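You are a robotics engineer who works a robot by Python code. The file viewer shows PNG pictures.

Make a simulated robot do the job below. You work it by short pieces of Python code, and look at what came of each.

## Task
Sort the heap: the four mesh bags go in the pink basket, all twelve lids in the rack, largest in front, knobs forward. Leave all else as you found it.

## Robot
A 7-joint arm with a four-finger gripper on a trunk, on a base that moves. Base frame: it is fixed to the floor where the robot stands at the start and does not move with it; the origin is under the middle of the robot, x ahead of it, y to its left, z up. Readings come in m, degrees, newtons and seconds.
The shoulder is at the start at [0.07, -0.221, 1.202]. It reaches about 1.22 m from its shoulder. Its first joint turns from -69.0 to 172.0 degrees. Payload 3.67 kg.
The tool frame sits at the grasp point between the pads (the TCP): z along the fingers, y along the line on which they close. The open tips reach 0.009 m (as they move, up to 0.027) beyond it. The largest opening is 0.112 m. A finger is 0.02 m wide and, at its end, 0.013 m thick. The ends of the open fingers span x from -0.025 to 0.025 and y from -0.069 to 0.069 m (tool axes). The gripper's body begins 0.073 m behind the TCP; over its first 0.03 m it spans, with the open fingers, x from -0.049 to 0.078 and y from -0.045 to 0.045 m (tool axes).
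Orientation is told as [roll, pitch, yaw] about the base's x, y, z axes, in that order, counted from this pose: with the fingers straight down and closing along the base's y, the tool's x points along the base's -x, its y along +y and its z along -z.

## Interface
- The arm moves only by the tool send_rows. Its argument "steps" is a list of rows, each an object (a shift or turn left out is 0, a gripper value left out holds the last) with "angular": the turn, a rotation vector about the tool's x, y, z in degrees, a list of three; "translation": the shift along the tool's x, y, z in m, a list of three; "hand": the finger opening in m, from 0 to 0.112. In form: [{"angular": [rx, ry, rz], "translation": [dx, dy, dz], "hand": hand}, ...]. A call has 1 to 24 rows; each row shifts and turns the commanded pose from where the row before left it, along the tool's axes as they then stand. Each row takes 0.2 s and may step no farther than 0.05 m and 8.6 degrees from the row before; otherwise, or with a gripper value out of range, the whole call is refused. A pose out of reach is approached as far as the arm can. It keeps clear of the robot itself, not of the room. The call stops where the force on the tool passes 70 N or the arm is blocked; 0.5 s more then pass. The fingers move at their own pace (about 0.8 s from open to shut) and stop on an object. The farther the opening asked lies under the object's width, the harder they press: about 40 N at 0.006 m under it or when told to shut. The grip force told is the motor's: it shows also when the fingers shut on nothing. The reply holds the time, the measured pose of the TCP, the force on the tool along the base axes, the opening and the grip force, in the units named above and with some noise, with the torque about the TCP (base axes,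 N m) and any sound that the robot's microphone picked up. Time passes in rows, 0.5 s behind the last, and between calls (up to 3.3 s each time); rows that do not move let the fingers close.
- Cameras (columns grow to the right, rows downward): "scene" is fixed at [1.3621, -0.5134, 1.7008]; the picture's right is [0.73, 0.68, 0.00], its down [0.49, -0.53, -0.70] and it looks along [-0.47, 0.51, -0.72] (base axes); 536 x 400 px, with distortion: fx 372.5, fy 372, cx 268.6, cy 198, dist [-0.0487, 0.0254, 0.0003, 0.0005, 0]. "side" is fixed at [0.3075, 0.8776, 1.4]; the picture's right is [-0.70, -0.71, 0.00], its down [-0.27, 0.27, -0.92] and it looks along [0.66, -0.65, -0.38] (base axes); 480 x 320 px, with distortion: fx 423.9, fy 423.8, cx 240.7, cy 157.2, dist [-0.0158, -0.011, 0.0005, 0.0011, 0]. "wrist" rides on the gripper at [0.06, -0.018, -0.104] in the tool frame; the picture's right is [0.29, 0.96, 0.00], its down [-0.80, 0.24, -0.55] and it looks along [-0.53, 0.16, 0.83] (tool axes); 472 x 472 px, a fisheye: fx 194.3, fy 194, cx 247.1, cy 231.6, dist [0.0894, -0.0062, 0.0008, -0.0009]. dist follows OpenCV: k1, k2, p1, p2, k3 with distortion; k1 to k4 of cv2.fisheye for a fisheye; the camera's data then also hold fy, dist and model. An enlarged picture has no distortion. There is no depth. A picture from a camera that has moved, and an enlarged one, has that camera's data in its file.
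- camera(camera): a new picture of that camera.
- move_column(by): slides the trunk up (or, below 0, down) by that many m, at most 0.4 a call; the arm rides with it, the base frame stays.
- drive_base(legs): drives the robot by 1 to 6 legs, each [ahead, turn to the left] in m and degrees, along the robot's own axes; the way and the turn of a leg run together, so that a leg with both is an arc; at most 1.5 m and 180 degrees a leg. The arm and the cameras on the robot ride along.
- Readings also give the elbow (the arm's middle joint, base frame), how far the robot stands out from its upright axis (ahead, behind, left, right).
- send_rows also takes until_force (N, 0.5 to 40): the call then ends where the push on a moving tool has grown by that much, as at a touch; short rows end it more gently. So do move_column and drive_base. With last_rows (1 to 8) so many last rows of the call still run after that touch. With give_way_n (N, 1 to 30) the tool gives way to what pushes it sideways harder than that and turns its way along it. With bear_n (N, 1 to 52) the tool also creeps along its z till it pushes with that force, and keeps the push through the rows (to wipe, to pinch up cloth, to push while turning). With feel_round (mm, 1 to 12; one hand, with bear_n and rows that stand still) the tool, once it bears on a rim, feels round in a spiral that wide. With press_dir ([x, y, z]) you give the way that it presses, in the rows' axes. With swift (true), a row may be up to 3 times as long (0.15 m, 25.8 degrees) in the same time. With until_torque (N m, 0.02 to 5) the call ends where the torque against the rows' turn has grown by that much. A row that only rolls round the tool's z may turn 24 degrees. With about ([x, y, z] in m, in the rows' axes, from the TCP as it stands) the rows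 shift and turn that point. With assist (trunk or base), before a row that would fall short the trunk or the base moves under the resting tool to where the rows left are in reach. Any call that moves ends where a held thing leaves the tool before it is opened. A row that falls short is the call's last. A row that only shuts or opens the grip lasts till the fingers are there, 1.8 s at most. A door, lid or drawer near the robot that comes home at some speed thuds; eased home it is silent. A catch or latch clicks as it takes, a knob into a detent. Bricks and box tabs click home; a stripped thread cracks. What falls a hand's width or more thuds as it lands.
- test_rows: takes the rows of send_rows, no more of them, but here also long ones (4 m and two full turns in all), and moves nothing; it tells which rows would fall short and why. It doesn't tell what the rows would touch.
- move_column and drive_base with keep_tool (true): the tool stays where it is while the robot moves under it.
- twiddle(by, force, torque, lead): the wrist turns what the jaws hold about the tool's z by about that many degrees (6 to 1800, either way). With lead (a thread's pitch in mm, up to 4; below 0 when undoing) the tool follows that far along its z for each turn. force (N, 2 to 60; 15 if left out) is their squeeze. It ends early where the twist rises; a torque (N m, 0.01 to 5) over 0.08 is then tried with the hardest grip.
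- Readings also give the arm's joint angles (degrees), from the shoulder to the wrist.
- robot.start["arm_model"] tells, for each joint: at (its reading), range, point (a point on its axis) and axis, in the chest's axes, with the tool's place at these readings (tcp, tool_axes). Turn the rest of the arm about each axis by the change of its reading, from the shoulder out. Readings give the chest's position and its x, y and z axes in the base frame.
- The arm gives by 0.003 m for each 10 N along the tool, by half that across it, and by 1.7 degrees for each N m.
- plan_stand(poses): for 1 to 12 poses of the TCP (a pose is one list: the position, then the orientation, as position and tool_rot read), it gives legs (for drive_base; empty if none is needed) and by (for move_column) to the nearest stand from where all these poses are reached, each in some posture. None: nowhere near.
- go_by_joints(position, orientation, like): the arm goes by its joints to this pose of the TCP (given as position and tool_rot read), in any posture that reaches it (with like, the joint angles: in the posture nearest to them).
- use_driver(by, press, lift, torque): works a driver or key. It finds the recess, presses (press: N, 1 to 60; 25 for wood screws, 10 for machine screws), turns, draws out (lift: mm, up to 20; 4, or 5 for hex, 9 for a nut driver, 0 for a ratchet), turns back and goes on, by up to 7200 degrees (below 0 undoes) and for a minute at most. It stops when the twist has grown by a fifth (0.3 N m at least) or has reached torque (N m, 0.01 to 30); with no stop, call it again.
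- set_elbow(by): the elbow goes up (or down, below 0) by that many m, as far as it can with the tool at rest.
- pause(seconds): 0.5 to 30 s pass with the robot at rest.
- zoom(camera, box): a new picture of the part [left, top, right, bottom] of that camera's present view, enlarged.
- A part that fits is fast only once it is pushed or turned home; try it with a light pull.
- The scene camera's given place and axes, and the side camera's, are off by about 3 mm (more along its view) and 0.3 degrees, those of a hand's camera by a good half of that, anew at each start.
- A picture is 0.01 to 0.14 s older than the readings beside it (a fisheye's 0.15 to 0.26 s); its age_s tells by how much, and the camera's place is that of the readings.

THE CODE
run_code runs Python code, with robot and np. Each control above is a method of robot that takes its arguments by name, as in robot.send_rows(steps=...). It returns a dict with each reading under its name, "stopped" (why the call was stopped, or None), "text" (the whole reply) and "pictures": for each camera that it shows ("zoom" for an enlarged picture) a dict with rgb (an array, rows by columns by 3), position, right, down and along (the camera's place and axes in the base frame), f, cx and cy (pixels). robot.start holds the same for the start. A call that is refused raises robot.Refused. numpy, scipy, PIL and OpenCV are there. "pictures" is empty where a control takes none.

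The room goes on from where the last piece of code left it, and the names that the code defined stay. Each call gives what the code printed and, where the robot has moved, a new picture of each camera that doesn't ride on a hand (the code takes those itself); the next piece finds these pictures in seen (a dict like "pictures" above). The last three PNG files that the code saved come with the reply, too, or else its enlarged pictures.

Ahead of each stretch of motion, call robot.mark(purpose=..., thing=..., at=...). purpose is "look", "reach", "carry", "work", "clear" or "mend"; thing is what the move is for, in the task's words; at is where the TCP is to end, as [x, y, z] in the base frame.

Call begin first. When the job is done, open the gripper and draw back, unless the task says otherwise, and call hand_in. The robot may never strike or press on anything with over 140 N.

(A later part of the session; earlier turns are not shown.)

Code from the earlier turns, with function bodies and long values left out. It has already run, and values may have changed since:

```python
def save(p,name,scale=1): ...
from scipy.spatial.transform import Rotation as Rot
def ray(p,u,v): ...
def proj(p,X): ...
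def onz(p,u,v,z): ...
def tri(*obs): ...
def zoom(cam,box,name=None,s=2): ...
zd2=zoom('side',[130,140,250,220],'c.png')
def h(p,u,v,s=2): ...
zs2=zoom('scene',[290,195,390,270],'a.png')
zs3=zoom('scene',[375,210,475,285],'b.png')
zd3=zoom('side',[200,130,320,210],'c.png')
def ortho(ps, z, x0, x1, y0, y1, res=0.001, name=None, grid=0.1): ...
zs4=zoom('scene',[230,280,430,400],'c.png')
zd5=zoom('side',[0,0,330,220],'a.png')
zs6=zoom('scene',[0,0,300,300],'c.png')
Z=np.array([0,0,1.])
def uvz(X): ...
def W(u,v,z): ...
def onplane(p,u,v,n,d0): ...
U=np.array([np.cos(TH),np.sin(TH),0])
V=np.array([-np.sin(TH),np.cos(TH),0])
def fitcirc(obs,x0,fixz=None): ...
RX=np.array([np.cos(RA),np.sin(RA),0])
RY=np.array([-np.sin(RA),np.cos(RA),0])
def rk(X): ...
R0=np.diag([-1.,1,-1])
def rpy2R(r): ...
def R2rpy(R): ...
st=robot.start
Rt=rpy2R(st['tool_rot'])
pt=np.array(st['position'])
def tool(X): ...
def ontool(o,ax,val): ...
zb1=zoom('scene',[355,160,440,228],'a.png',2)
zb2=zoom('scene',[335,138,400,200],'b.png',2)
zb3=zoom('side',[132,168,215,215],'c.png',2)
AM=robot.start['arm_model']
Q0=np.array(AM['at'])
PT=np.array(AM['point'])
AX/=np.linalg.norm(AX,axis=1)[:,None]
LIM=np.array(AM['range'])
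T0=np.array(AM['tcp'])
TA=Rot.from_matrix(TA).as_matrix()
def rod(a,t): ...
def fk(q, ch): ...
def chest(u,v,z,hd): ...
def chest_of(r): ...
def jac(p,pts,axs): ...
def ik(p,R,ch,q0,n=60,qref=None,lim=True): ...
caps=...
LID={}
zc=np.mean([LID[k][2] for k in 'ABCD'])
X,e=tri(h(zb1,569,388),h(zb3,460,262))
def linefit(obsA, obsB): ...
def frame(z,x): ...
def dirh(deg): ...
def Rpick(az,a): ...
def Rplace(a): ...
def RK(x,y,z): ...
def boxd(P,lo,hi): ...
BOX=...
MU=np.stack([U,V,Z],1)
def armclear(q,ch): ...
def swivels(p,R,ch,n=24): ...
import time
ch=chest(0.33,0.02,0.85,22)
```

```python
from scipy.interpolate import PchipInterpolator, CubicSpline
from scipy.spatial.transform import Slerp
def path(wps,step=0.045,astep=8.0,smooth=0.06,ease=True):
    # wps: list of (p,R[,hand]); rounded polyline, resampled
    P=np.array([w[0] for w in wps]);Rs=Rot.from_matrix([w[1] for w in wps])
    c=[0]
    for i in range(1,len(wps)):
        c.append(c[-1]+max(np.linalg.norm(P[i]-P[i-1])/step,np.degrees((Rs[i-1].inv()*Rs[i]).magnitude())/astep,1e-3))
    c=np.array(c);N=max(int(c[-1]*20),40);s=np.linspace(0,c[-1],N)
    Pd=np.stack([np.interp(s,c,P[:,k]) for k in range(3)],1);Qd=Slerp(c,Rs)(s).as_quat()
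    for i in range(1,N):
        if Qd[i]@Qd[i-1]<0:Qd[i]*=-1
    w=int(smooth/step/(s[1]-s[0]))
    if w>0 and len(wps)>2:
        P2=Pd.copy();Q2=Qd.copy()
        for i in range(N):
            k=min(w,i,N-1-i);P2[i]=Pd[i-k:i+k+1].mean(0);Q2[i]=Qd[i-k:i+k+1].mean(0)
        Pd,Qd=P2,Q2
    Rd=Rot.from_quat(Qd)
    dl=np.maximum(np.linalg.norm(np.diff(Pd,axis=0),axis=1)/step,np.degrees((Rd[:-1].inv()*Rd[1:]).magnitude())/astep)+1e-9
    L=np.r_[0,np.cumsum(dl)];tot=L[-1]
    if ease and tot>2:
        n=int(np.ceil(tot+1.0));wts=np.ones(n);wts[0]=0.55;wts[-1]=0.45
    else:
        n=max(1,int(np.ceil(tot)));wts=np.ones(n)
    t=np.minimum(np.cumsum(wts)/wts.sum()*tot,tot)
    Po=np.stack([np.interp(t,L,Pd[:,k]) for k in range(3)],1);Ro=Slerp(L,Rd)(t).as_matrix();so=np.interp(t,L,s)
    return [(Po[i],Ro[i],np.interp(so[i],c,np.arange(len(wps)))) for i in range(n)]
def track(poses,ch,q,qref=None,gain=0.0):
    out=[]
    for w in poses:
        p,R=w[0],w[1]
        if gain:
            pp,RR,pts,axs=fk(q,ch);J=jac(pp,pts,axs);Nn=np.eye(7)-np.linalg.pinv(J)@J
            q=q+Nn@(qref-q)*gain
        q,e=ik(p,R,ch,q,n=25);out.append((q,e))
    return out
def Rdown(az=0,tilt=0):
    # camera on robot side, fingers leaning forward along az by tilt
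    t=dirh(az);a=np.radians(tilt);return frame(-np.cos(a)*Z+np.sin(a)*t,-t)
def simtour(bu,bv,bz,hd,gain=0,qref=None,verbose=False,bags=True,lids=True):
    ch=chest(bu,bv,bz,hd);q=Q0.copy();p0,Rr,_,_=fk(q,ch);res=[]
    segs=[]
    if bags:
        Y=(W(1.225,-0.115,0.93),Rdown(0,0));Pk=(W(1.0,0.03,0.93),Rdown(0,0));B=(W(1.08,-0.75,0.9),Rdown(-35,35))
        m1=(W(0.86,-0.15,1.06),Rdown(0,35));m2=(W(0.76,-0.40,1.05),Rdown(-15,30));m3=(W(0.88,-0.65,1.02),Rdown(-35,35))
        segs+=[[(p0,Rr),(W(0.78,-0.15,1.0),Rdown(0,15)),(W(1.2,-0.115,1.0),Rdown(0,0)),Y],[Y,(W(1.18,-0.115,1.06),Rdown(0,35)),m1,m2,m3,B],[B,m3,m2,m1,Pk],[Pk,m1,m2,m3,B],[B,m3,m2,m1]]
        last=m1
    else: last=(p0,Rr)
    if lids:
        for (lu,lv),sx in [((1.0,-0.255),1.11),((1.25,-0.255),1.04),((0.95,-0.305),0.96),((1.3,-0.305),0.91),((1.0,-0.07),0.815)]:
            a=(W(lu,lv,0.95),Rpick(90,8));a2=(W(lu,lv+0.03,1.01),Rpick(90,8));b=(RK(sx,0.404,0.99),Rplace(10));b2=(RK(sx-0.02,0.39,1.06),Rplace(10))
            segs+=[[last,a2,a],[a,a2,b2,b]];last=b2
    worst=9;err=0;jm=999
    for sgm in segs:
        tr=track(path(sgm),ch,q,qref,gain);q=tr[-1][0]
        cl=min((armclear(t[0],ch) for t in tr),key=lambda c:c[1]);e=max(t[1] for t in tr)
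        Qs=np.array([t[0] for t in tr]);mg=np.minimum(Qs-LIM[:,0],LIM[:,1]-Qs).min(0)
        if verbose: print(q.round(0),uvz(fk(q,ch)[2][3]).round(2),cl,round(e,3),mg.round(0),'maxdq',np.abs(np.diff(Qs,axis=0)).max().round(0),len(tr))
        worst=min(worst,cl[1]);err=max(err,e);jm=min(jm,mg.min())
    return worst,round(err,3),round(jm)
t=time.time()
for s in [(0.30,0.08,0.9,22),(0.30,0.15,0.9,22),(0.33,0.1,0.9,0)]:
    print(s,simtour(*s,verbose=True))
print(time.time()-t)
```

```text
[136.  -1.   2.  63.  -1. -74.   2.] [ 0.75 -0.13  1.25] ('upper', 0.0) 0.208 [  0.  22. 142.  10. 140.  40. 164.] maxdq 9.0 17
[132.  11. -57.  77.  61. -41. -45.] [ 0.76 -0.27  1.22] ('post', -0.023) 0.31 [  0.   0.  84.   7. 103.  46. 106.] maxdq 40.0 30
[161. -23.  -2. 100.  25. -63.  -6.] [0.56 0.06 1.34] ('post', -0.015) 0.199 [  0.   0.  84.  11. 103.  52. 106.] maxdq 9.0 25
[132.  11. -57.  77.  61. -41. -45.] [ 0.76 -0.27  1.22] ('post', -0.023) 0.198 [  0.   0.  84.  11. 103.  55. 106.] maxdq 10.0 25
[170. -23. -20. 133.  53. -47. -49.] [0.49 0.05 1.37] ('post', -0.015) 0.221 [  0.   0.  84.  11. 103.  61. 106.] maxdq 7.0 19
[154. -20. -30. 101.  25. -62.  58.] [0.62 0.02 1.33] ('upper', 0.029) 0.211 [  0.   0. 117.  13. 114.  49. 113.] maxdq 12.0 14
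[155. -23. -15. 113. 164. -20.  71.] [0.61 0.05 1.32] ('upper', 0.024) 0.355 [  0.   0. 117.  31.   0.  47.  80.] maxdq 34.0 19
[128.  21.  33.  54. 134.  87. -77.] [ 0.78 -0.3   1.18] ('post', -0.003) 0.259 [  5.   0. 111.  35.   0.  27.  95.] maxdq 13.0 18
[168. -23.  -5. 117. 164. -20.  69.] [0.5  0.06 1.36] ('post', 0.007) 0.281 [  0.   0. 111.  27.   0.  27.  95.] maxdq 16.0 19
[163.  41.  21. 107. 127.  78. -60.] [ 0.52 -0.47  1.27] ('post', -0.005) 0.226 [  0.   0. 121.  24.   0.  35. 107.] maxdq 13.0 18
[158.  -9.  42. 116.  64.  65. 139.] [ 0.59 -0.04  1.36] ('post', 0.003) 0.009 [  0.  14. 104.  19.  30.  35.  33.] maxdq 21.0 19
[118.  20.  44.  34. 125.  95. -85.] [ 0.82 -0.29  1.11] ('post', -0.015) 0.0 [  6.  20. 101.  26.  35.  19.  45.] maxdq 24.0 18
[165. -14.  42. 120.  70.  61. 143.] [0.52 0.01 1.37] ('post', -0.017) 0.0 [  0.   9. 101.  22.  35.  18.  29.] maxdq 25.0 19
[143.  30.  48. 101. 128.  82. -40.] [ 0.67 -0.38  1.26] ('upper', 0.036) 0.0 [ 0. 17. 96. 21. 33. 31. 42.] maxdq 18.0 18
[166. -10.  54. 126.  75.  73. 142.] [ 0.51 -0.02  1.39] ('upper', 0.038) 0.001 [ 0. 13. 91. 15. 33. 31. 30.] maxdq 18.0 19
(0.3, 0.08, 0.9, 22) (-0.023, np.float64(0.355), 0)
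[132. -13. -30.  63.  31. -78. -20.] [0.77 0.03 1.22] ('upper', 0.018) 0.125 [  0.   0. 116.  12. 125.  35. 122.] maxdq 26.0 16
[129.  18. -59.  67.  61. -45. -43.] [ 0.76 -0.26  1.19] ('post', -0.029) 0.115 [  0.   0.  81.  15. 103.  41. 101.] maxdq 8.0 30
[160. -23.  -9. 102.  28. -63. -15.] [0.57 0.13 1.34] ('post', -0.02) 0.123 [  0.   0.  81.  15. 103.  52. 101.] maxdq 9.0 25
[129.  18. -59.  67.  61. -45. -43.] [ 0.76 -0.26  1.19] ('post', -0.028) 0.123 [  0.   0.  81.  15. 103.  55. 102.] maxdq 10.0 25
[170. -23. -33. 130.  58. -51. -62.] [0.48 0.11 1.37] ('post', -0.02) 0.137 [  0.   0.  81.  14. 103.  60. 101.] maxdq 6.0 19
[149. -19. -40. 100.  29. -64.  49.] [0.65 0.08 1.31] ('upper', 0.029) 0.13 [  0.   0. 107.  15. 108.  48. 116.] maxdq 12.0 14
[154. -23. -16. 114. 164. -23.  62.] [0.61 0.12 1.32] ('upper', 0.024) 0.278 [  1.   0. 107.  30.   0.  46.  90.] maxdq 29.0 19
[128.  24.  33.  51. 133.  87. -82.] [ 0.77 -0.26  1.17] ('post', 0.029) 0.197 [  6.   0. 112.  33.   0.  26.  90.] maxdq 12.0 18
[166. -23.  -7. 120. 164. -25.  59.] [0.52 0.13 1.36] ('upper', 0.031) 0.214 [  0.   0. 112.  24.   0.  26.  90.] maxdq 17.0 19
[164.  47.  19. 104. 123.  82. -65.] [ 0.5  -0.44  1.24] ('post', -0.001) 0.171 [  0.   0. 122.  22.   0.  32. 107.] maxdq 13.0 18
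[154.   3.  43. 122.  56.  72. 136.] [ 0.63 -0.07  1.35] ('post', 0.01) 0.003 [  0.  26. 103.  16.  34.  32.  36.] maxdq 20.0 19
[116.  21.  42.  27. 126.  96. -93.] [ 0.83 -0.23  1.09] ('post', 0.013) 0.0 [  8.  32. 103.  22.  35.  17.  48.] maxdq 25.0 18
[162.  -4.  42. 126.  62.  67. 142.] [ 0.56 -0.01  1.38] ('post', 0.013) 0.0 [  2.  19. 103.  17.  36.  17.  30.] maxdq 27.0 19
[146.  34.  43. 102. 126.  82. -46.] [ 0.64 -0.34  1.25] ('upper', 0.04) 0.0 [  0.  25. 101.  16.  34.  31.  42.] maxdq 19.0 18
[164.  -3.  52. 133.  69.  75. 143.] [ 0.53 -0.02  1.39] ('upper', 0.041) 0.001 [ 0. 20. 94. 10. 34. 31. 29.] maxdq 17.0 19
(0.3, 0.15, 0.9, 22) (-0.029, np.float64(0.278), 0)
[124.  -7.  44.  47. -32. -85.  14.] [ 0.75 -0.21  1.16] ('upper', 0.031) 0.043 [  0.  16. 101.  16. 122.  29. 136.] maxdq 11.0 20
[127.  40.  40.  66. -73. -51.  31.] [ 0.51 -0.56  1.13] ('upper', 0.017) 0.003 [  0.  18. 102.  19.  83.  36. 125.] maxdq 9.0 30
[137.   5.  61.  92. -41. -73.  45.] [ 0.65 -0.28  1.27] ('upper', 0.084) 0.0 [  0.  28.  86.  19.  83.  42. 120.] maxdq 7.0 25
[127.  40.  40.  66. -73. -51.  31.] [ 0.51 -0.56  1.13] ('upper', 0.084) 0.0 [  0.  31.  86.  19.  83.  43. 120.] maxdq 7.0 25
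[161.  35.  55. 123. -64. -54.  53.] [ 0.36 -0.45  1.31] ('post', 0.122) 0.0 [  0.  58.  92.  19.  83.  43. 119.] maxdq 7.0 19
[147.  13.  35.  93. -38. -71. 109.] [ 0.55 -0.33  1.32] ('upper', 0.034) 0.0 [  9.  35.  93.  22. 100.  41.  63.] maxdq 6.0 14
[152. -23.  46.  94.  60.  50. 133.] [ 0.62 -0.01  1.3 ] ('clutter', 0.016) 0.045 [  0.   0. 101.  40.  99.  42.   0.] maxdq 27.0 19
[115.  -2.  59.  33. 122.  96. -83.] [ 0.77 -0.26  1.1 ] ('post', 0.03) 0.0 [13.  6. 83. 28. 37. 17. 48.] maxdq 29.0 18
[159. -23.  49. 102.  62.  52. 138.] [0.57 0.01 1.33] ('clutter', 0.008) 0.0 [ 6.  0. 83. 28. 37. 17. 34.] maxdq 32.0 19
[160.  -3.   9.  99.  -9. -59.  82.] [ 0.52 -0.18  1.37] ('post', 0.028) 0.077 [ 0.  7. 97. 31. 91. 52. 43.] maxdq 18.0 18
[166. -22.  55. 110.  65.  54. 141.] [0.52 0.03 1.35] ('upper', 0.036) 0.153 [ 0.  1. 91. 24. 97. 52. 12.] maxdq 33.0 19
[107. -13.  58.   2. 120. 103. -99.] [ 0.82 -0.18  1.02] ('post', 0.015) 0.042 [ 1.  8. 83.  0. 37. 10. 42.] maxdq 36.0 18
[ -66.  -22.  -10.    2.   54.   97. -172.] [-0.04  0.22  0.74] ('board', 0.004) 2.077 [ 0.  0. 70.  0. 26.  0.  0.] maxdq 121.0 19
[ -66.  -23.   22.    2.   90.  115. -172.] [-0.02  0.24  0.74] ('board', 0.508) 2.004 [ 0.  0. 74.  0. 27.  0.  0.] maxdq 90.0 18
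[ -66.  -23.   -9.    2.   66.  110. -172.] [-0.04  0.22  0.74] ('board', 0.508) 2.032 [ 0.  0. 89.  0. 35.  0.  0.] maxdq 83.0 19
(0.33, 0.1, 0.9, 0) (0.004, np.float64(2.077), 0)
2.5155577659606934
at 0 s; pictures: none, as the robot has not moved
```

```python
def ik(p,R,ch,q0,n=60,mar=2.0):
    q=np.array(q0,float);lo=LIM[:,0]+mar;hi=LIM[:,1]-mar
    for i in range(n):
        pp,RR,pts,axs=fk(q,ch);e=np.r_[p-pp,Rot.from_matrix(R@RR.T).as_rotvec()*0.3]
        if np.linalg.norm(e)<1e-4: break
        J=jac(pp,pts,axs);J[3:]*=0.3;act=np.ones(7,bool)
        for _ in range(3):
            Ja=J*act;dq=np.degrees(Ja.T@np.linalg.solve(Ja@Ja.T+1e-4*np.eye(6),e))
            bad=((q>=hi-1e-6)&(dq>0))|((q<=lo+1e-6)&(dq<0))
            if not bad.any():break
            act&=~bad
        m=np.abs(dq).max()
        if m>10:dq*=10/m
        q=np.clip(q+dq,lo,hi)
    pp,RR,pts,axs=fk(q,ch)
    return q,np.linalg.norm(np.r_[p-pp,Rot.from_matrix(R@RR.T).as_rotvec()*0.3])
def Rmid(): 
    return frame(0.5*U-0.5*V-0.7*Z,0.3*U+0.55*V+0.6*Z)
def runsegs(segs,ch,q,gain=0,qref=None,verbose=False):
    worst=9;err=0;jm=999;md=0
    for sgm in segs:
        tr=track(path(sgm),ch,q,qref,gain);q=tr[-1][0]
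        cl=min((armclear(t[0],ch) for t in tr),key=lambda c:c[1]);e=max(t[1] for t in tr)
        Qs=np.array([t[0] for t in tr]);mg=np.minimum(Qs-LIM[:,0],LIM[:,1]-Qs).min(0);d=np.abs(np.diff(Qs,axis=0)).max()
        if verbose: print(q.round(0),uvz(fk(q,ch)[2][3]).round(2),cl,round(e,3),mg.round(0),'maxdq',d.round(0),len(tr))
        worst=min(worst,cl[1]);err=max(err,e);jm=min(jm,mg.min());md=max(md,d)
    return worst,round(float(err),3),round(jm),round(md)
BOX['clutter']=([0.92,0.33,0.9],[1.4,1.0,1.06])
def bagsegs(ch):
    p0,Rr,_,_=fk(Q0,ch)
    Y=(W(1.225,-0.115,0.93),Rdown(0,0));Pk=(W(1.0,0.03,0.93),Rdown(0,0));B=(W(1.08,-0.75,0.92),Rdown(-25,30))
    m1=(W(0.86,-0.15,1.05),Rdown(0,30));m2=(W(0.78,-0.40,1.04),Rdown(-12,25));m3=(W(0.88,-0.65,1.02),Rdown(-25,30))
    return [[(p0,Rr),(W(0.78,-0.2,1.0),Rdown(0,15)),(W(1.2,-0.115,1.0),Rdown(0,0)),Y],[Y,(W(1.18,-0.115,1.06),Rdown(0,35)),m1,m2,m3,B],[B,m3,m2,m1,Pk],[Pk,m1,m2,m3,B],[B,m3,m2,m1]]
def lidsegs(ch):
    last=(W(0.86,-0.15,1.05),Rdown(0,30));segs=[];first=True
    for (lu,lv),sx in [((1.0,-0.255),1.11),((1.25,-0.255),1.04),((0.95,-0.305),0.96),((1.3,-0.305),0.91),((1.0,-0.07),0.815)]:
        a=(W(lu,lv,0.95),Rpick(90,8));a2=(W(lu,lv+0.02,1.0),Rpick(90,8));b=(RK(sx,0.404,0.99),Rplace(10));b2=(RK(sx-0.02,0.39,1.05),Rplace(10))
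        m=((a2[0]+b2[0])/2+Z*0.03,Rmid())
        segs+=[[last,a2,a] if first else [last,m,a2,a],[a,a2,m,b2,b]];last=b2;first=False
    return segs
out=[]
for su in [0.28,0.34]:
  for sv in [-0.35,-0.25,-0.15,-0.05]:
    for hd in [0,22,40]:
      for z in [0.85,0.93]:
        c=W(su,sv,z)-rod(Z,np.radians(hd))@np.array([0.07,-0.221,0]);ch=(c,rod(Z,np.radians(hd)))
        out.append(((su,sv,hd,z),runsegs(bagsegs(ch),ch,Q0),runsegs(bagsegs(ch),ch,Q0,0.15,Q0)))
for o in sorted(out,key=lambda o:-min(o[1][0],o[2][0])+10*o[1][1])[:16]:print(o)
```

```text
((0.28, -0.05, 40, 0.85), (0.033, 0.0, 2, 30), (0.03, 0.0, 2, 30))
((0.28, -0.05, 40, 0.93), (0.01, 0.0, 2, 29), (0.008, 0.0, 2, 29))
((0.34, -0.05, 40, 0.93), (0.003, 0.003, 2, 31), (-0.003, 0.003, 2, 31))
((0.28, -0.15, 40, 0.93), (0.013, 0.008, 2, 34), (0.006, 0.008, 2, 34))
((0.28, -0.35, 0, 0.93), (-0.034, 0.01, 2, 32), (0.0, 0.01, 2, 33))
((0.28, -0.05, 22, 0.93), (0.012, 0.018, 2, 39), (0.007, 0.018, 2, 39))
((0.34, -0.05, 40, 0.85), (0.023, 0.022, 2, 32), (0.022, 0.022, 2, 32))
((0.28, -0.15, 40, 0.85), (0.036, 0.026, 2, 34), (0.028, 0.026, 2, 34))
((0.28, -0.05, 22, 0.85), (0.035, 0.036, 2, 34), (0.029, 0.036, 2, 39))
((0.28, -0.25, 40, 0.93), (0.017, 0.038, 2, 42), (0.006, 0.038, 2, 42))
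((0.28, -0.05, 0, 0.93), (0.007, 0.046, 2, 28), (0.006, 0.085, 2, 44))
((0.34, -0.15, 40, 0.93), (0.007, 0.051, 2, 36), (-0.006, 0.051, 2, 36))
((0.28, -0.25, 40, 0.85), (0.038, 0.056, 2, 35), (0.029, 0.056, 2, 35))
((0.34, -0.05, 22, 0.93), (0.004, 0.054, 2, 38), (-0.004, 0.054, 2, 38))
((0.28, -0.35, 40, 0.93), (0.02, 0.059, 2, 30), (0.01, 0.028, 2, 31))
((0.28, -0.15, 22, 0.93), (0.013, 0.063, 2, 39), (0.005, 0.063, 2, 39))
at 0 s; pictures: none, as the robot has not moved
```

```python
def mkch(su,sv,hd,z):
    c=W(su,sv,z)-rod(Z,np.radians(hd))@np.array([0.07,-0.221,0]);return (c,rod(Z,np.radians(hd)))
def bagsegs(ch):
    p0,Rr,_,_=fk(Q0,ch)
    Y=(W(1.225,-0.115,0.93),Rdown(0,0));Pk=(W(1.0,0.03,0.93),Rdown(0,0));B=(W(1.08,-0.75,0.90),Rdown(-25,15))
    m1=(W(0.85,-0.2,1.03),Rdown(0,15));m2=(W(0.78,-0.38,1.0),Rdown(0,0));m2b=(W(0.80,-0.56,0.98),Rdown(-10,0));m3=(W(0.92,-0.68,0.98),Rdown(-25,10))
    return [[(p0,Rr),(W(0.78,-0.2,1.0),Rdown(0,0)),(W(1.2,-0.115,1.0),Rdown(0,0)),Y],[Y,(W(1.18,-0.115,1.05),Rdown(0,25)),m1,m2,m2b,m3,B],[B,m3,m2b,m2,m1,Pk],[Pk,(W(0.97,0.0,1.05),Rdown(0,25)),m1,m2,m2b,m3,B],[B,m3,m2b,m2,m1]]
out=[]
for su in [0.26,0.30,0.34]:
  for sv in [-0.3,-0.2,-0.1,0.0]:
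    for hd in [0,15,30,45]:
      for z in [0.85,0.93]:
        ch=mkch(su,sv,hd,z)
        r1=runsegs(bagsegs(ch),ch,Q0)
        out.append(((su,sv,hd,z),r1))
for o in sorted(out,key=lambda o:-o[1][0]+10*o[1][1]+o[1][3]*0.002)[:14]:print(o)
print('lids')
out2=[]
for su in [0.34,0.40]:
  for sv in [-0.2,-0.1,0.0,0.1]:
    for hd in [15,30,45,60]:
      for z in [0.8,0.9]:
        ch=mkch(su,sv,hd,z);sg=lidsegs(ch);q=track(path([fk(Q0,ch)[:2],sg[0][0]]),ch,Q0)[-1][0]
        out2.append(((su,sv,hd,z),runsegs(sg,ch,q)))
for o in sorted(out2,key=lambda o:-o[1][0]+10*o[1][1]+o[1][3]*0.002)[:14]:print(o)
```

```text
((0.3, -0.1, 0, 0.93), (-0.0, 0.0, 2, 10))
((0.26, -0.2, 15, 0.93), (0.006, 0.0, 2, 13))
((0.26, -0.2, 0, 0.93), (0.005, 0.0, 2, 14))
((0.3, -0.3, 0, 0.93), (-0.002, 0.0, 2, 12))
((0.3, -0.1, 45, 0.85), (0.023, 0.0, 2, 25))
((0.3, -0.2, 45, 0.85), (0.027, 0.0, 2, 28))
((0.26, -0.2, 30, 0.93), (0.008, 0.0, 2, 19))
((0.3, -0.2, 0, 0.93), (-0.004, 0.0, 2, 13))
((0.3, -0.3, 15, 0.93), (-0.002, 0.0, 2, 15))
((0.26, -0.2, 45, 0.93), (0.006, 0.0, 2, 22))
((0.34, -0.1, 45, 0.85), (0.019, 0.0, 2, 29))
((0.3, -0.1, 45, 0.93), (-0.004, 0.0, 2, 23))
((0.3, -0.2, 45, 0.93), (0.001, 0.0, 2, 28))
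((0.3, -0.1, 30, 0.93), (-0.003, 0.0, 2, 30))
lids
((0.4, 0.0, 30, 0.9), (-0.009, 0.038, 2, 49))
((0.4, 0.1, 15, 0.9), (-0.009, 0.047, 2, 62))
((0.34, -0.2, 60, 0.9), (-0.015, 0.054, 2, 48))
((0.34, 0.0, 15, 0.8), (0.009, 0.065, 2, 25))
((0.34, 0.0, 30, 0.8), (0.002, 0.063, 2, 41))
((0.4, -0.1, 45, 0.9), (-0.017, 0.074, 2, 37))
((0.4, 0.0, 15, 0.9), (0.001, 0.079, 2, 43))
((0.4, -0.1, 45, 0.8), (-0.038, 0.073, 2, 54))
((0.4, -0.2, 60, 0.9), (-0.065, 0.072, 2, 65))
((0.34, -0.2, 45, 0.9), (-0.035, 0.08, 2, 47))
((0.4, -0.1, 60, 0.9), (-0.012, 0.088, 2, 47))
((0.4, 0.1, 60, 0.8), (-0.08, 0.088, 2, 20))
((0.4, -0.1, 30, 0.9), (-0.022, 0.098, 2, 33))
((0.4, 0.1, 60, 0.9), (-0.08, 0.097, 2, 18))
at 0 s; pictures: none, as the robot has not moved
```

```python
ch=mkch(0.38,0.0,15,0.85);sg=lidsegs(ch);q=track(path([fk(Q0,ch)[:2],sg[0][0]]),ch,Q0)[-1][0]
print(runsegs(sg,ch,q,verbose=True))
q=track(path(sg[0]),ch,q)[-1][0]
for t in track(path(sg[1]),ch,q):print(t[0].round(0),round(t[1],3),armclear(t[0],ch),uvz(fk(t[0],ch)[2][3]).round(2))
ch=mkch(0.28,-0.2,15,0.87);print(runsegs(bagsegs(ch),ch,Q0,verbose=True))
```

```text
[150. -19. -40.  95.  28. -69.  44.] [0.67 0.11 1.27] ('upper', 0.045) 0.081 [  2.   2. 105.  32. 113.  44. 111.] maxdq 11.0 14
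[161. -11.  23. 110.  50.  40. 146.] [0.59 0.09 1.32] ('rack', 0.02) 0.064 [  2.   2. 107.  34. 106.  44.   2.] maxdq 34.0 21
[126.  21.  40.  45. 129.  93. -88.] [ 0.77 -0.22  1.12] ('upper', 0.031) 0.0 [  2.  12. 107.  35.  35.  20.  37.] maxdq 22.0 20
[161.  -1.  34. 118.  53.  53. 137.] [0.58 0.   1.33] ('rack', 0.024) 0.0 [  2.  22. 107.  26.  35.  20.  35.] maxdq 18.0 21
[156.  53.  36.  99. 117.  94. -69.] [ 0.49 -0.42  1.14] ('post', 0.003) 0.0 [  2.  26. 109.  25.  45.  20.  48.] maxdq 16.0 20
[158.   8.  47. 126.  55.  68. 131.] [ 0.59 -0.08  1.32] ('post', 0.012) 0.0 [  2.  31. 100.  18.  45.  20.  41.] maxdq 13.0 21
[ 113.   14.   49.   14.  121.  102. -102.] [ 0.84 -0.16  1.03] ('board', 0.037) 0.013 [ 5. 33. 98.  2. 42.  9. 54.] maxdq 21.0 20
[125. -21.  85.   4.  81. 102.  35.] [0.79 0.17 1.12] ('upper', -0.063) 0.449 [41.  2. 51.  2. 43.  6. 65.] maxdq 20.0 21
[114.  -2.  11.   4. 162. 113. -97.] [ 0.87 -0.04  1.03] ('upper', -0.063) 0.426 [39.  2. 51.  2.  2.  2. 75.] maxdq 28.0 20
[131. -21.  91.   4.  82. 111.  33.] [0.76 0.18 1.16] ('upper', -0.067) 0.507 [34.  2. 56.  2.  2.  2. 76.] maxdq 28.0 21
(-0.067, 0.507, 2, 34)
[151. -20. -40.  93.  28. -71.  45.] 0.0 ('upper', 0.061) [0.66 0.12 1.27]
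[154. -21. -39.  93.  29. -71.  51.] 0.0 ('upper', 0.045) [0.64 0.13 1.28]
[157. -21. -35.  95.  29. -67.  60.] 0.0 ('upper', 0.039) [0.62 0.14 1.29]
[160. -21. -31.  96.  28. -62.  69.] 0.0 ('upper', 0.039) [0.6  0.14 1.3 ]
[162. -21. -28.  98.  27. -58.  79.] 0.0 ('upper', 0.039) [0.58 0.15 1.31]
[165. -21. -24.  99.  25. -53.  89.] 0.0 ('upper', 0.04) [0.56 0.15 1.31]
[167. -21. -20. 101.  21. -48. 100.] 0.0 ('upper', 0.042) [0.54 0.16 1.32]
[168. -21. -17. 101.  17. -44. 112.] 0.004 ('upper', 0.043) [0.54 0.16 1.32]
[168. -21. -14. 100.  11. -42. 125.] 0.015 ('upper', 0.043) [0.54 0.16 1.32]
[168. -21. -11.  99.   3. -40. 141.] 0.022 ('upper', 0.045) [0.54 0.16 1.32]
[168. -21.  -7.  98.  -6. -39. 157.] 0.028 ('upper', 0.048) [0.54 0.16 1.32]
[168. -21.  -5.  98. -11. -37. 170.] 0.034 ('upper', 0.051) [0.54 0.17 1.32]
[168. -21.  -4.  98.  -5. -32. 170.] 0.044 ('upper', 0.053) [0.54 0.17 1.32]
[168. -21.  -4.  99.   1. -25. 170.] 0.054 ('upper', 0.061) [0.54 0.17 1.32]
[168. -21.  -2. 101.   7. -17. 170.] 0.061 ('upper', 0.074) [0.54 0.17 1.32]
[168. -21.  -0. 104.  14.  -7. 170.] 0.064 ('upper', 0.092) [0.54 0.17 1.32]
[168. -21.   3. 106.  20.   4. 170.] 0.062 ('upper', 0.112) [0.54 0.17 1.32]
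[168. -21.   6. 109.  27.  15. 170.] 0.054 ('rack', 0.086) [0.54 0.17 1.32]
[168. -11.  20. 110.  58.  31. 136.] 0.0 ('rack', 0.084) [0.53 0.09 1.34]
[163. -11.  23. 110.  52.  39. 145.] 0.0 ('rack', 0.038) [0.57 0.09 1.33]
[161. -11.  23. 110.  50.  40. 146.] 0.0 ('rack', 0.02) [0.59 0.09 1.32]
[120. -15. -15.  27.  21. -93.  -0.] [ 0.75 -0.13  1.09] ('upper', 0.042) 0.05 [  2.   2. 128.  22. 136.  21. 137.] maxdq 23.0 18
[126.  13. -41.  47.  31. -69. -22.] [ 0.68 -0.39  1.14] ('upper', 0.023) 0.054 [  2.   2. 103.  34. 133.  29. 128.] maxdq 12.0 28
[154. -21.  11.  81.  14. -69.   7.] [ 0.54 -0.04  1.29] ('post', 0.032) 0.057 [  2.   2. 103.  34. 133.  45. 128.] maxdq 8.0 24
[128.  41.  32.  47. -52. -75.   9.] [ 0.57 -0.57  1.1 ] ('upper', 0.047) 0.0 [  2.   2. 115.  33. 106.  23. 138.] maxdq 23.0 26
[162.  34.  42. 110. -47. -70.  42.] [ 0.41 -0.48  1.29] ('post', 0.053) 0.0 [  2.  57. 105.  33. 106.  23. 130.] maxdq 8.0 18
(0.023, 0.057, 2, 23)
at 0 s; pictures: none, as the robot has not moved
```

```python
S_=np.array([0.0698,-0.221,0.0001]);E_=np.array([-0.0365,0,-0.52]);F_=np.array([0.0366,0,-0.4801])
def Ry(t): return rod(np.array([0,1.,0]),t)
def wrap(a): return (a+180)%360-180
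def aik(p,R,ch,sw,branch=-1):
    # sw: 0 elbow up, +90 elbow to the right
    Rc=ch[1];w=Rc.T@(p-R[:,2]*0.2215-ch[0])-S_;d=np.linalg.norm(w)
    a=np.linalg.norm(E_);b=np.linalg.norm(F_);c=(d*d-a*a-b*b)/(2*a*b)
    if abs(c)>1: return None
    off=np.arctan2(0.0365,0.52)+np.arctan2(0.0366,0.4801);q4=np.arccos(c)+off
    w0=E_+Ry(q4)@F_;w0/=np.linalg.norm(w0);e0=E_-w0*(E_@w0);e0/=np.linalg.norm(e0)
    wh=w/d;up=Z-wh*wh[2];up/=np.linalg.norm(up);rt=np.cross(wh,up);e=up*np.cos(np.radians(sw))+rt*np.sin(np.radians(sw))
    Rs=np.stack([wh,e,np.cross(wh,e)],1)@np.stack([w0,e0,np.cross(w0,e0)],1).T
    y,x,z=Rot.from_matrix(Rs).as_euler('YXZ',degrees=True);q1,q2,q3=-y,-x,-z
    if q1<-90:q1+=360
    Rw=(Rs@Ry(q4)).T@Rc.T@R@R0.T
    a1,a2,a3=Rot.from_matrix(Rw).as_euler('ZYZ',degrees=True)
    q5,q6,q7=-a1,-a2,-a3
    if branch>0:q5,q6,q7=wrap(q5+180),-q6,wrap(q7+180)
    return np.array([q1,q2,q3,np.degrees(q4),q5,q6,q7])
q=aik(pt,Rt,chest_of(st),15);print(q,fk(q,chest_of(st))[0],pt)
def Rp(a=10): return Rplace(a)
keys={'A':(W(1.0,-0.255,0.947),Rpick(90,8)),'D':(W(1.25,-0.255,0.947),Rpick(90,8)),'E':(W(0.95,-0.305,0.947),Rpick(90,8)),'Eup':(W(0.95,-0.28,1.0),Rpick(90,8)),'I':(W(1.3,-0.305,0.947),Rpick(90,8)),
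 'L10':(W(1.01,-0.055,0.94),Rpick(90,4)),'s12':(RK(1.11,0.404,0.985),Rplace(10)),'s12up':(RK(1.09,0.404,1.04),Rplace(10)),'s6':(RK(0.96,0.404,0.985),Rplace(10)),'s1':(RK(0.835,0.404,0.985),Rplace(4))}
def feas(keys,ch,sws=range(-60,181,10),mar=4,cl=0.02,show=True):
    M=[]
    for k,(p,R) in keys.items():
        s=''
        for sw in sws:
            q=aik(p,R,ch,sw)
            if q is None: s+='x';continue
            mg=np.minimum(q-LIM[:,0],LIM[:,1]-q)
            if mg.min()<mar: s+=str(np.argmin(mg)+1);continue
            c=armclear(q,ch);s+='.' if c[1]>cl else c[0][0]
        if show:print('%6s'%k,s)
        M.append([c=='.' for c in s])
    return np.array(M)
import warnings;warnings.filterwarnings('ignore')
best=[]
for su in [0.36,0.42,0.48]:
  for sv in [-0.1,0.0,0.1,0.2]:
    for hd in [0,22,45]:
      for z in [0.8,0.95,1.1,1.25,1.38]:
        M=feas(keys,mkch(su,sv,hd,z),show=False);best.append(((su,sv,hd,z),M.all(0).sum(),M.sum(1).min(),M.sum()))
best.sort(key=lambda b:(-b[1],-b[2],-b[3]));print(best[:12])
for b in best[:4]:print(b);print('       -60   0     60    120   180');feas(keys,mkch(*b[0]))
```

```text
[164.6554  16.9785  -6.3749 121.7084 -21.7302 -42.5811   5.1788] [ 0.5862 -0.3581  1.1203] [ 0.5862 -0.3581  1.1202]
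[((0.42, 0.1, 0, 0.95), np.int64(0), np.int64(0), np.int64(95)), ((0.36, 0.1, 22, 0.95), np.int64(0), np.int64(0), np.int64(93)), ((0.42, 0.1, 22, 0.95), np.int64(0), np.int64(0), np.int64(91)), ((0.42, 0.2, 0, 0.8), np.int64(0), np.int64(0), np.int64(90)), ((0.36, 0.1, 0, 0.95), np.int64(0), np.int64(0), np.int64(85)), ((0.36, 0.2, 22, 0.95), np.int64(0), np.int64(0), np.int64(83)), ((0.36, -0.1, 22, 0.95), np.int64(0), np.int64(0), np.int64(82)), ((0.36, -0.1, 45, 0.95), np.int64(0), np.int64(0), np.int64(82)), ((0.36, 0.0, 22, 0.95), np.int64(0), np.int64(0), np.int64(82)), ((0.48, 0.2, 0, 0.95), np.int64(0), np.int64(0), np.int64(81)), ((0.36, 0.0, 45, 0.95), np.int64(0), np.int64(0), np.int64(79)), ((0.36, 0.2, 0, 0.8), np.int64(0), np.int64(0), np.int64(78))]
((0.42, 0.1, 0, 0.95), np.int64(0), np.int64(0), np.int64(95))
       -60   0     60    120   180
     A 222uu...........666666666
     D 22...............66666333
     E 222.........pppp666666666
   Eup 222uuu..........666666666
     I ...................663333
   L10 2222............666666666
   s12 222222rrrrrrrrr5555555533
 s12up 222211..........555555533
    s6 1111111........5555555.77
    s1 1111114444444466666644444
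((0.36, 0.1, 22, 0.95), np.int64(0), np.int64(0), np.int64(93))
       -60   0     60    120   180
     A ................666666666
     D ..................6663333
     E ............pppp666666666
   Eup .........111....666666666
     I xxxxxxxxxxxxxxxxxxxxxxxxx
   L10 222.............666666666
   s12 22222rrrrrrrrrr5555553333
 s12up 22222...........555553333
    s6 22222..........5555553333
    s1 2222144444444445555444333
((0.42, 0.1, 22, 0.95), np.int64(0), np.int64(0), np.int64(91))
       -60   0     60    120   180
     A ..uuu.....11....666666666
     D .................66666333
     E ........1111111p666336666
   Eup .uuuuu.11111111.666666666
     I ...................663333
   L10 222.............666666666
   s12 22222rrrrrrrrrr5555553333
 s12up 22222...........555553333
    s6 222211.........5555553333
    s1 2211144444444466666644444
((0.42, 0.2, 0, 0.8), np.int64(0), np.int64(0), np.int64(90))
       -60   0     60    120   180
     A 22..............666666666
     D .................b6663333
     E 2...............666666666
   Eup 2..............6666666666
     I xxxxxxxxxxxxxxxxxxxxxxxxx
   L10 2222............666666666
   s12 2225551rrrrrrrrrrbb555533
 s12up 22215111.........bb555533
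    s6 2111111111.........555533
    s1 1111111114444444446666633
at 0 s; pictures: none, as the robot has not moved
```

```python
_ac=armclear
def armclear(q,ch):
    p,R,pts,axs=fk(q,ch);S,E,Wr=pts[1],pts[3],pts[5]
    t=np.linspace(0,1,14)[:,None]
    P=np.vstack([S+(E-S)*t,E+(Wr-E)*t]);r=np.r_[np.full(14,0.08),np.linspace(0.08,0.055,14)]
    Pu=P@MU;out={k:(boxd(Pu,*b)-r).min() for k,b in BOX.items()}
    Pr=np.stack([P@RX,P@RY,P[:,2]],1);out['rack']=(boxd(Pr,[0.847,0.35,0.9],[1.167,0.459,0.954])-r).min()+0.012
    k=min(out,key=out.get);return k,round(float(out[k]),3)
bk={'Y':(W(1.225,-0.115,0.93),Rdown(0,0)),'Yup':(W(1.16,-0.115,1.04),Rdown(0,25)),'P':(W(1.06,-0.04,0.93),Rdown(0,0)),'O':(W(1.03,0.07,0.93),Rdown(0,0)),'Oup':(W(0.98,0.03,1.04),Rdown(0,25)),
'm1':(W(0.85,-0.2,1.03),Rdown(0,15)),'m2':(W(0.78,-0.38,1.0),Rdown(0,0)),'m2b':(W(0.80,-0.56,0.98),Rdown(-10,0)),'m3':(W(0.92,-0.68,0.98),Rdown(-25,10)),'B':(W(1.08,-0.75,0.90),Rdown(-25,15))}
best=[]
for su in [0.26,0.31,0.36]:
  for sv in [-0.3,-0.2,-0.1,0.0]:
    for hd in [-20,0,20]:
      for z in [0.82,0.88,0.94]:
        M=feas(bk,mkch(su,sv,hd,z),sws=range(-30,91,10),show=False);best.append(((su,sv,hd,z),int(M.all(0).sum()),int(M.sum(1).min()),int(M.sum())))
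best.sort(key=lambda b:(-b[1],-b[2],-b[3]));print(best[:12])
for b in best[:3]:print(b);print('       -60   0     60    120   180');feas(bk,mkch(*b[0]))
k2={k:v for k,v in keys.items() if k not in('s1','L10')};k2['s4']=(RK(0.91,0.404,0.985),Rplace(10))
best=[]
for su in [0.36,0.40,0.44]:
  for sv in [-0.1,-0.05,0.0,0.05]:
    for hd in [-20,0,20]:
      for z in [0.85,0.92,0.99]:
        M=feas(k2,mkch(su,sv,hd,z),sws=range(-30,91,10),show=False);best.append(((su,sv,hd,z),int(M.all(0).sum()),int(M.sum(1).min()),int(M.sum())))
best.sort(key=lambda b:(-b[1],-b[2],-b[3]));print(best[:12])
for b in best[:3]:print(b);print('       -60   0     60    120   180');feas(k2,mkch(*b[0]))
```

```text
[((0.36, 0.0, -20, 0.94), 5, 5, 93), ((0.31, -0.1, 0, 0.82), 4, 4, 98), ((0.31, -0.1, 0, 0.88), 4, 4, 93), ((0.31, -0.1, 0, 0.94), 4, 4, 93), ((0.26, -0.2, 0, 0.94), 4, 4, 91), ((0.31, -0.1, -20, 0.88), 4, 4, 88), ((0.31, -0.1, -20, 0.94), 4, 4, 88), ((0.36, -0.1, -20, 0.82), 3, 5, 88), ((0.36, 0.0, 0, 0.94), 3, 4, 94), ((0.36, -0.1, -20, 0.88), 3, 4, 80), ((0.31, -0.2, 0, 0.88), 2, 4, 82), ((0.31, -0.2, 0, 0.82), 1, 4, 84)]
((0.36, 0.0, -20, 0.94), 5, 5, 93)
       -60   0     60    120   180
     Y 22222222.........66666663
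   Yup 222222uuuuu......p.666663
     P 222222...........66666666
     O 222222...........66666666
   Oup 11111111..........6666666
    m1 2211111111........6666666
    m2 222211111.......666666666
   m2b 222..............66666666
    m3 ppp................666333
     B pp...................3333
((0.31, -0.1, 0, 0.82), 4, 4, 98)
       -60   0     60    120   180
     Y 222222..........666666333
   Yup 22222..............666333
     P 22222...........666666666
     O 222222..........666666666
   Oup 22111111.........66666666
    m1 22111111111......66666666
    m2 222111111111....666666666
   m2b 2...............666666666
    m3 .................66666633
     B .....................3333
((0.31, -0.1, 0, 0.88), 4, 4, 93)
       -60   0     60    120   180
     Y 222222...........66666333
   Yup 22222uuuu.......ppp666333
     P 222222..........666666666
     O 222222..........666666666
   Oup 22111111.........66666666
    m1 22211111111......66666666
    m2 222211111111....666666666
   m2b 22..............666666666
    m3 p.................6666333
     B pp...................3333
[((0.4, 0.05, 0, 0.92), 4, 7, 89), ((0.44, 0.05, -20, 0.85), 4, 5, 66), ((0.36, 0.0, 20, 0.99), 3, 6, 79), ((0.4, 0.0, 0, 0.92), 3, 6, 79), ((0.4, 0.05, -20, 0.92), 3, 6, 77), ((0.36, 0.0, 0, 0.99), 3, 6, 73), ((0.4, 0.0, -20, 0.85), 3, 5, 62), ((0.4, 0.0, 0, 0.85), 2, 6, 75), ((0.36, -0.05, 0, 0.92), 2, 5, 75), ((0.36, -0.05, 20, 0.99), 2, 5, 69), ((0.36, -0.1, 0, 0.92), 2, 5, 65), ((0.4, 0.0, -20, 0.92), 2, 5, 63)]
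((0.4, 0.05, 0, 0.92), 4, 7, 89)
       -60   0     60    120   180
     A 2222..........pp666666666
     D 222............pp66666633
     E 222........ppppp666666666
   Eup 2222...........p666666666
     I ...................663333
   s12 222222.........5555555533
 s12up 222211..........555555333
    s6 1111111.........55555..22
    s4 1111111.......66655566.27
((0.44, 0.05, -20, 0.85), 4, 5, 66)
       -60   0     60    120   180
     A 222211........pp666666666
     D 222222........pp666666663
     E 2222111.....pppp666666666
   Eup 22221111.......6666666666
     I 222222...........66666333
   s12 1111111........bb55555222
 s12up 11111111.......bb55555222
    s6 11111111.......6665562222
    s4 11111111......66666662222
((0.36, 0.0, 20, 0.99), 3, 6, 79)
       -60   0     60    120   180
     A 22..u........ppp666666666
     D .............ppppp6666333
     E 22........ppppppp66666666
   Eup 22uuuuu......ppp666666666
     I .....................3333
   s12 222222........55555553333
 s12up 22222..........5555553333
    s6 222222........555555..333
    s4 222222........655555..333
at 0 s; pictures: none, as the robot has not moved
```

```python
def swivel(q,ch):
    p,R,pts,axs=fk(q,ch);S,E,Wr=pts[1],pts[3],pts[5];wh=(Wr-S)/np.linalg.norm(Wr-S);up=Z-wh*wh[2];up/=np.linalg.norm(up);rt=np.cross(wh,up)
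    return np.degrees(np.arctan2((E-S)@rt,(E-S)@up))
def runsegs(segs,ch,q,gain=0,qref=None,verbose=False):
    worst=9;err=0;jm=999;md=0
    for sgm in segs:
        tr=track(path(sgm),ch,q,qref,gain);q=tr[-1][0]
        cl=min((armclear(t[0],ch) for t in tr),key=lambda c:c[1]);e=max(t[1] for t in tr)
        Qs=np.array([t[0] for t in tr]);mg=np.minimum(Qs-LIM[:,0],LIM[:,1]-Qs).min(0);d=np.abs(np.diff(Qs,axis=0)).max() if len(Qs)>1 else 0
        if verbose: print(q.round(0),'sw',round(swivel(q,ch)),cl,round(e,3),mg.round(0),'maxdq',round(d),len(tr))
        worst=min(worst,cl[1]);err=max(err,e);jm=min(jm,mg.min());md=max(md,d)
    return worst,round(float(err),3),round(jm),round(md)
def bagsegs2():
    Y=(W(1.225,-0.115,0.93),Rdown(0,0));Pk=(W(1.03,0.07,0.93),Rdown(0,0));B=(W(1.07,-0.74,0.90),Rdown(-30,30))
    m1=(W(0.85,-0.2,1.03),Rdown(0,15));m2=(W(0.77,-0.36,1.0),Rdown(-10,0));m2b=(W(0.80,-0.56,0.98),Rdown(-20,5));m3=(W(0.92,-0.68,0.98),Rdown(-30,25))
    return [[m1,(W(1.2,-0.115,1.0),Rdown(0,0)),Y],[Y,(W(1.18,-0.115,1.04),Rdown(0,25)),m1,m2,m2b,m3,B],[B,m3,m2b,m2,m1,Pk],[Pk,(W(0.98,0.03,1.04),Rdown(0,25)),m1,m2,m2b,m3,B],[B,m3,m2b,m2,m1]]
for s in [(0.35,-0.03,0,0.9),(0.35,-0.03,-10,0.9),(0.33,-0.05,0,0.88)]:
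    ch=mkch(*s);sg=bagsegs2()
    for sw in [55,70]:
        print(s,sw,runsegs(sg,ch,aik(*sg[0][0],ch,sw),verbose=True))
def lidsegs2(lst):
    segs=[];last=None
    for (lu,lv),sx in lst:
        a=(W(lu,lv,0.95),Rpick(90,8));a2=(W(lu,lv+0.02,1.0),Rpick(90,8));b=(RK(sx,0.404,0.99),Rplace(10));b2=(RK(sx-0.02,0.39,1.05),Rplace(10))
        m=((a2[0]+b2[0])/2+Z*0.03,Rmid())
        segs+=[[a2,a] if last is None else [last,m,a2,a],[a,a2,m,b2,b]];last=b2
    return segs
for s in [(0.38,-0.03,0,0.92),(0.38,-0.03,-10,0.92)]:
    ch=mkch(*s);sg=lidsegs2([((1.0,-0.255),1.11),((1.25,-0.255),1.04),((1.04,-0.305),1.01),((0.95,-0.305),0.91)])
    for sw in [20,40]:
        print(s,sw,runsegs(sg,ch,aik(*sg[0][0],ch,sw),verbose=True))
```

```text
[126.   4.  47.  57. -39. -83.  13.] sw 40 ('upper', 0.032) 0.0 [  8.  27.  99.  30. 116.  30. 145.] maxdq 9 11
[126.  41.  36.  54. -56. -55.   7.] sw 54 ('upper', 0.023) 0.0 [  2.  29.  99.  28. 102.  28. 146.] maxdq 8 28
[142.   7.  52.  95. -35. -69.  36.] sw 35 ('post', 0.064) 0.0 [  2.  30.  95.  28. 102.  28. 136.] maxdq 7 25
[126.  41.  36.  54. -56. -55.   7.] sw 54 ('upper', 0.051) 0.0 [  2.  32.  95.  27. 102.  28. 130.] maxdq 7 26
[164.  42.  41. 117. -49. -69.  28.] sw 55 ('post', 0.065) 0.0 [  2.  65. 106.  27. 102.  28. 144.] maxdq 6 18
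(0.35, -0.03, 0, 0.9) 55 (0.023, 0.0, 2, 9)
[121.   8.  60.  57. -51. -88.  18.] sw 54 ('upper', 0.05) 0.0 [ 21.  31.  86.  30. 106.  25. 137.] maxdq 9 11
[121.  45.  50.  54. -68. -60.  10.] sw 65 ('upper', 0.041) 0.0 [ 14.  33.  86.  28.  90.  18. 137.] maxdq 8 28
[135.  11.  62.  95. -45. -75.  44.] sw 47 ('post', 0.064) 0.0 [ 14.  34.  85.  28.  91.  18. 128.] maxdq 7 25
[122.  45.  48.  54. -67. -59.  10.] sw 64 ('upper', 0.053) 0.0 [ 13.  36.  85.  27.  92.  19. 122.] maxdq 7 26
[155.  48.  54. 117. -56. -77.  34.] sw 66 ('post', 0.065) 0.0 [ 13.  70.  93.  27.  92.  19. 138.] maxdq 6 18
(0.35, -0.03, 0, 0.9) 70 (0.041, 0.0, 13, 9)
[124.  -3.  55.  57. -41. -84.  14.] sw 43 ('upper', 0.034) 0.0 [ 15.  20.  90.  30. 116.  29. 145.] maxdq 9 11
[121.  33.  44.  54. -57. -55.   8.] sw 54 ('upper', 0.025) 0.0 [ 11.  22.  90.  28. 103.  30. 145.] maxdq 8 28
[142.   1.  60.  95. -36. -69.  36.] sw 35 ('post', 0.064) 0.0 [ 11.  24.  87.  28. 103.  30. 136.] maxdq 7 25
[122.  33.  43.  54. -56. -55.   7.] sw 54 ('upper', 0.051) 0.0 [ 11.  26.  86.  27. 104.  31. 131.] maxdq 7 26
[158.  38.  50. 117. -47. -68.  26.] sw 53 ('post', 0.065) 0.0 [ 11.  58.  97.  27. 104.  30. 146.] maxdq 6 18
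(0.35, -0.03, -10, 0.9) 55 (0.025, 0.0, 11, 9)
[119.  -0.  68.  57. -54. -89.  19.] sw 58 ('upper', 0.051) 0.0 [ 29.  23.  76.  30. 106.  24. 137.] maxdq 9 11
[115.  37.  61.  54. -72. -62.  11.] sw 69 ('upper', 0.044) 0.0 [ 26.  25.  77.  28.  90.  20. 137.] maxdq 8 28
[132.   5.  72.  95. -48. -76.  45.] sw 50 ('post', 0.064) 0.0 [ 26.  28.  75.  28.  90.  20. 127.] maxdq 7 25
[116.  37.  59.  54. -71. -61.  11.] sw 68 ('upper', 0.053) 0.0 [ 25.  30.  74.  27.  90.  20. 121.] maxdq 7 26
[145.  44.  68. 117. -57. -78.  34.] sw 67 ('post', 0.065) 0.0 [ 25.  62.  79.  27.  91.  20. 138.] maxdq 6 18
(0.35, -0.03, -10, 0.9) 70 (0.044, 0.0, 20, 9)
[124.   1.  50.  50. -40. -87.  13.] sw 42 ('upper', 0.042) 0.0 [ 11.  24.  96.  33. 116.  26. 143.] maxdq 10 11
[126.  39.  37.  53. -56. -57.   9.] sw 53 ('upper', 0.032) 0.0 [  4.  26.  97.  31. 103.  28. 144.] maxdq 8 28
[142.   4.  54.  90. -34. -71.  36.] sw 35 ('post', 0.064) 0.0 [  4.  27.  93.  31. 103.  28. 136.] maxdq 7 25
[126.  39.  36.  53. -55. -56.   8.] sw 53 ('upper', 0.053) 0.0 [  4.  29.  93.  30. 103.  29. 131.] maxdq 7 26
[163.  39.  43. 114. -47. -69.  28.] sw 53 ('post', 0.065) 0.0 [  4.  62. 104.  30. 103.  28. 144.] maxdq 6 18
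(0.33, -0.05, 0, 0.88) 55 (0.032, 0.0, 4, 10)
[119.   4.  63.  50. -52. -91.  17.] sw 56 ('upper', 0.051) 0.0 [ 24.  27.  83.  33. 106.  22. 135.] maxdq 10 11
[120.  43.  53.  53. -70. -62.  12.] sw 67 ('upper', 0.046) 0.0 [ 18.  30.  83.  31.  89.  17. 136.] maxdq 8 28
[133.   9.  65.  90. -46. -78.  44.] sw 49 ('post', 0.064) 0.0 [ 18.  32.  82.  31.  89.  17. 128.] maxdq 7 25
[121.  43.  52.  53. -69. -62.  12.] sw 66 ('upper', 0.053) 0.0 [ 17.  34.  82.  30.  90.  18. 122.] maxdq 7 26
[152.  46.  59. 114. -56. -79.  35.] sw 66 ('post', 0.065) 0.0 [ 16.  68.  88.  30.  91.  18. 137.] maxdq 6 18
(0.33, -0.05, 0, 0.88) 70 (0.046, 0.0, 16, 10)
[156.  13.  18. 101. -31. -62.  95.] sw 20 ('upper', 0.039) 0.0 [ 13.  36. 128.  43. 133.  51.  77.] maxdq 2 2
[158. -17.  41. 110.  48.  49. 148.] sw 2 ('upper', 0.011) 0.095 [  2.   2. 106.  31. 101.  51.   2.] maxdq 43 21
[122.  11.  51.  54. 126.  88. -82.] sw 48 ('upper', 0.0) 0.0 [ 2.  8. 96. 33. 37. 26. 34.] maxdq 22 20
[161. -14.  47. 118.  50.  55. 147.] sw 5 ('upper', 0.0) 0.0 [ 2.  9. 96. 25. 37. 26. 25.] maxdq 20 21
[138.  33.  46.  92. 122.  81. -71.] sw 54 ('post', -0.016) 0.0 [  2.  14. 100.  24.  40.  32.  35.] maxdq 16 20
[159. -11.  51. 122.  51.  61. 145.] sw 10 ('post', -0.009) 0.0 [ 2. 12. 95. 21. 40. 32. 27.] maxdq 15 21
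[144.  41.  46. 105. 119.  83. -66.] sw 59 ('post', 0.002) 0.0 [ 2. 18. 95. 19. 43. 31. 38.] maxdq 14 20
[162.  -8.  61. 131.  57.  69. 145.] sw 12 ('post', 0.01) 0.0 [ 2. 15. 85. 12. 43. 31. 27.] maxdq 13 21
(0.38, -0.03, 0, 0.92) 20 (-0.016, 0.095, 2, 43)
[149.  26.  34. 101. -48. -72. 109.] sw 40 ('post', 0.043) 0.0 [ 20.  49. 112.  43. 116.  41.  63.] maxdq 2 2
[158. -17.  41. 110.  48.  49. 148.] sw 2 ('upper', 0.011) 0.095 [  2.   2. 106.  31. 101.  41.   2.] maxdq 43 21
[122.  11.  51.  54. 126.  88. -82.] sw 48 ('upper', 0.0) 0.0 [ 2.  8. 96. 33. 37. 26. 34.] maxdq 22 20
[161. -14.  47. 118.  50.  55. 147.] sw 5 ('upper', 0.0) 0.0 [ 2.  9. 96. 25. 37. 26. 25.] maxdq 20 21
[138.  33.  46.  92. 122.  81. -71.] sw 54 ('post', -0.016) 0.0 [  2.  14. 100.  24.  40.  32.  35.] maxdq 16 20
[159. -11.  51. 122.  51.  61. 145.] sw 10 ('post', -0.009) 0.0 [ 2. 12. 95. 21. 40. 32. 27.] maxdq 15 21
[144.  41.  46. 105. 119.  83. -66.] sw 59 ('post', 0.002) 0.0 [ 2. 18. 95. 19. 43. 31. 38.] maxdq 14 20
[162.  -8.  61. 131.  57.  69. 145.] sw 12 ('post', 0.01) 0.0 [ 2. 15. 85. 12. 43. 31. 27.] maxdq 13 21
(0.38, -0.03, 0, 0.92) 40 (-0.016, 0.095, 2, 43)
[154.   9.  27. 101. -31. -62.  95.] sw 20 ('upper', 0.039) 0.0 [ 15.  32. 119.  43. 133.  51.  77.] maxdq 2 2
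[159. -19.  52. 110.  48.  51. 145.] sw 6 ('upper', 0.0) 0.116 [  2.   4.  94.  31. 101.  51.   2.] maxdq 49 21
[120.   3.  58.  54. 124.  89. -81.] sw 51 ('upper', 0.001) 0.0 [ 2.  8. 88. 33. 39. 25. 36.] maxdq 20 20
[162. -16.  58. 118.  50.  57. 146.] sw 7 ('upper', 0.001) 0.0 [ 2.  7. 88. 25. 39. 25. 26.] maxdq 19 21
[134.  26.  55.  92. 121.  82. -71.] sw 54 ('post', -0.017) 0.0 [ 2. 13. 89. 24. 41. 32. 37.] maxdq 16 20
[161. -14.  61. 122.  51.  61. 145.] sw 10 ('post', -0.01) 0.0 [ 2.  9. 85. 21. 41. 32. 27.] maxdq 15 21
[138.  35.  55. 105. 119.  82. -67.] sw 58 ('post', 0.002) 0.0 [ 2. 16. 85. 19. 42. 31. 38.] maxdq 14 20
[164. -11.  70. 131.  57.  69. 145.] sw 11 ('post', 0.011) 0.0 [ 2. 12. 76. 12. 42. 31. 27.] maxdq 13 21
(0.38, -0.03, -10, 0.92) 20 (-0.017, 0.116, 2, 49)
[145.  21.  43. 101. -48. -72. 109.] sw 40 ('post', 0.043) 0.0 [ 23.  43. 103.  43. 116.  41.  63.] maxdq 2 2
[159. -19.  52. 110.  48.  51. 145.] sw 6 ('upper', 0.0) 0.116 [  2.   4.  94.  31. 101.  41.   2.] maxdq 49 21
[120.   3.  58.  54. 124.  89. -81.] sw 51 ('upper', 0.001) 0.0 [ 2.  8. 88. 33. 39. 25. 36.] maxdq 20 20
[162. -16.  58. 118.  50.  57. 146.] sw 7 ('upper', 0.001) 0.0 [ 2.  7. 88. 25. 39. 25. 26.] maxdq 19 21
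[134.  26.  55.  92. 121.  82. -71.] sw 54 ('post', -0.017) 0.0 [ 2. 13. 89. 24. 41. 32. 37.] maxdq 16 20
[161. -14.  61. 122.  51.  61. 145.] sw 10 ('post', -0.01) 0.0 [ 2.  9. 85. 21. 41. 32. 27.] maxdq 15 21
[138.  35.  55. 105. 119.  82. -67.] sw 58 ('post', 0.002) 0.0 [ 2. 16. 85. 19. 42. 31. 38.] maxdq 14 20
[164. -11.  70. 131.  57.  69. 145.] sw 11 ('post', 0.011) 0.0 [ 2. 12. 76. 12. 42. 31. 27.] maxdq 13 21
(0.38, -0.03, -10, 0.92) 40 (-0.017, 0.116, 2, 49)
at 0 s; pictures: none, as the robot has not moved
```

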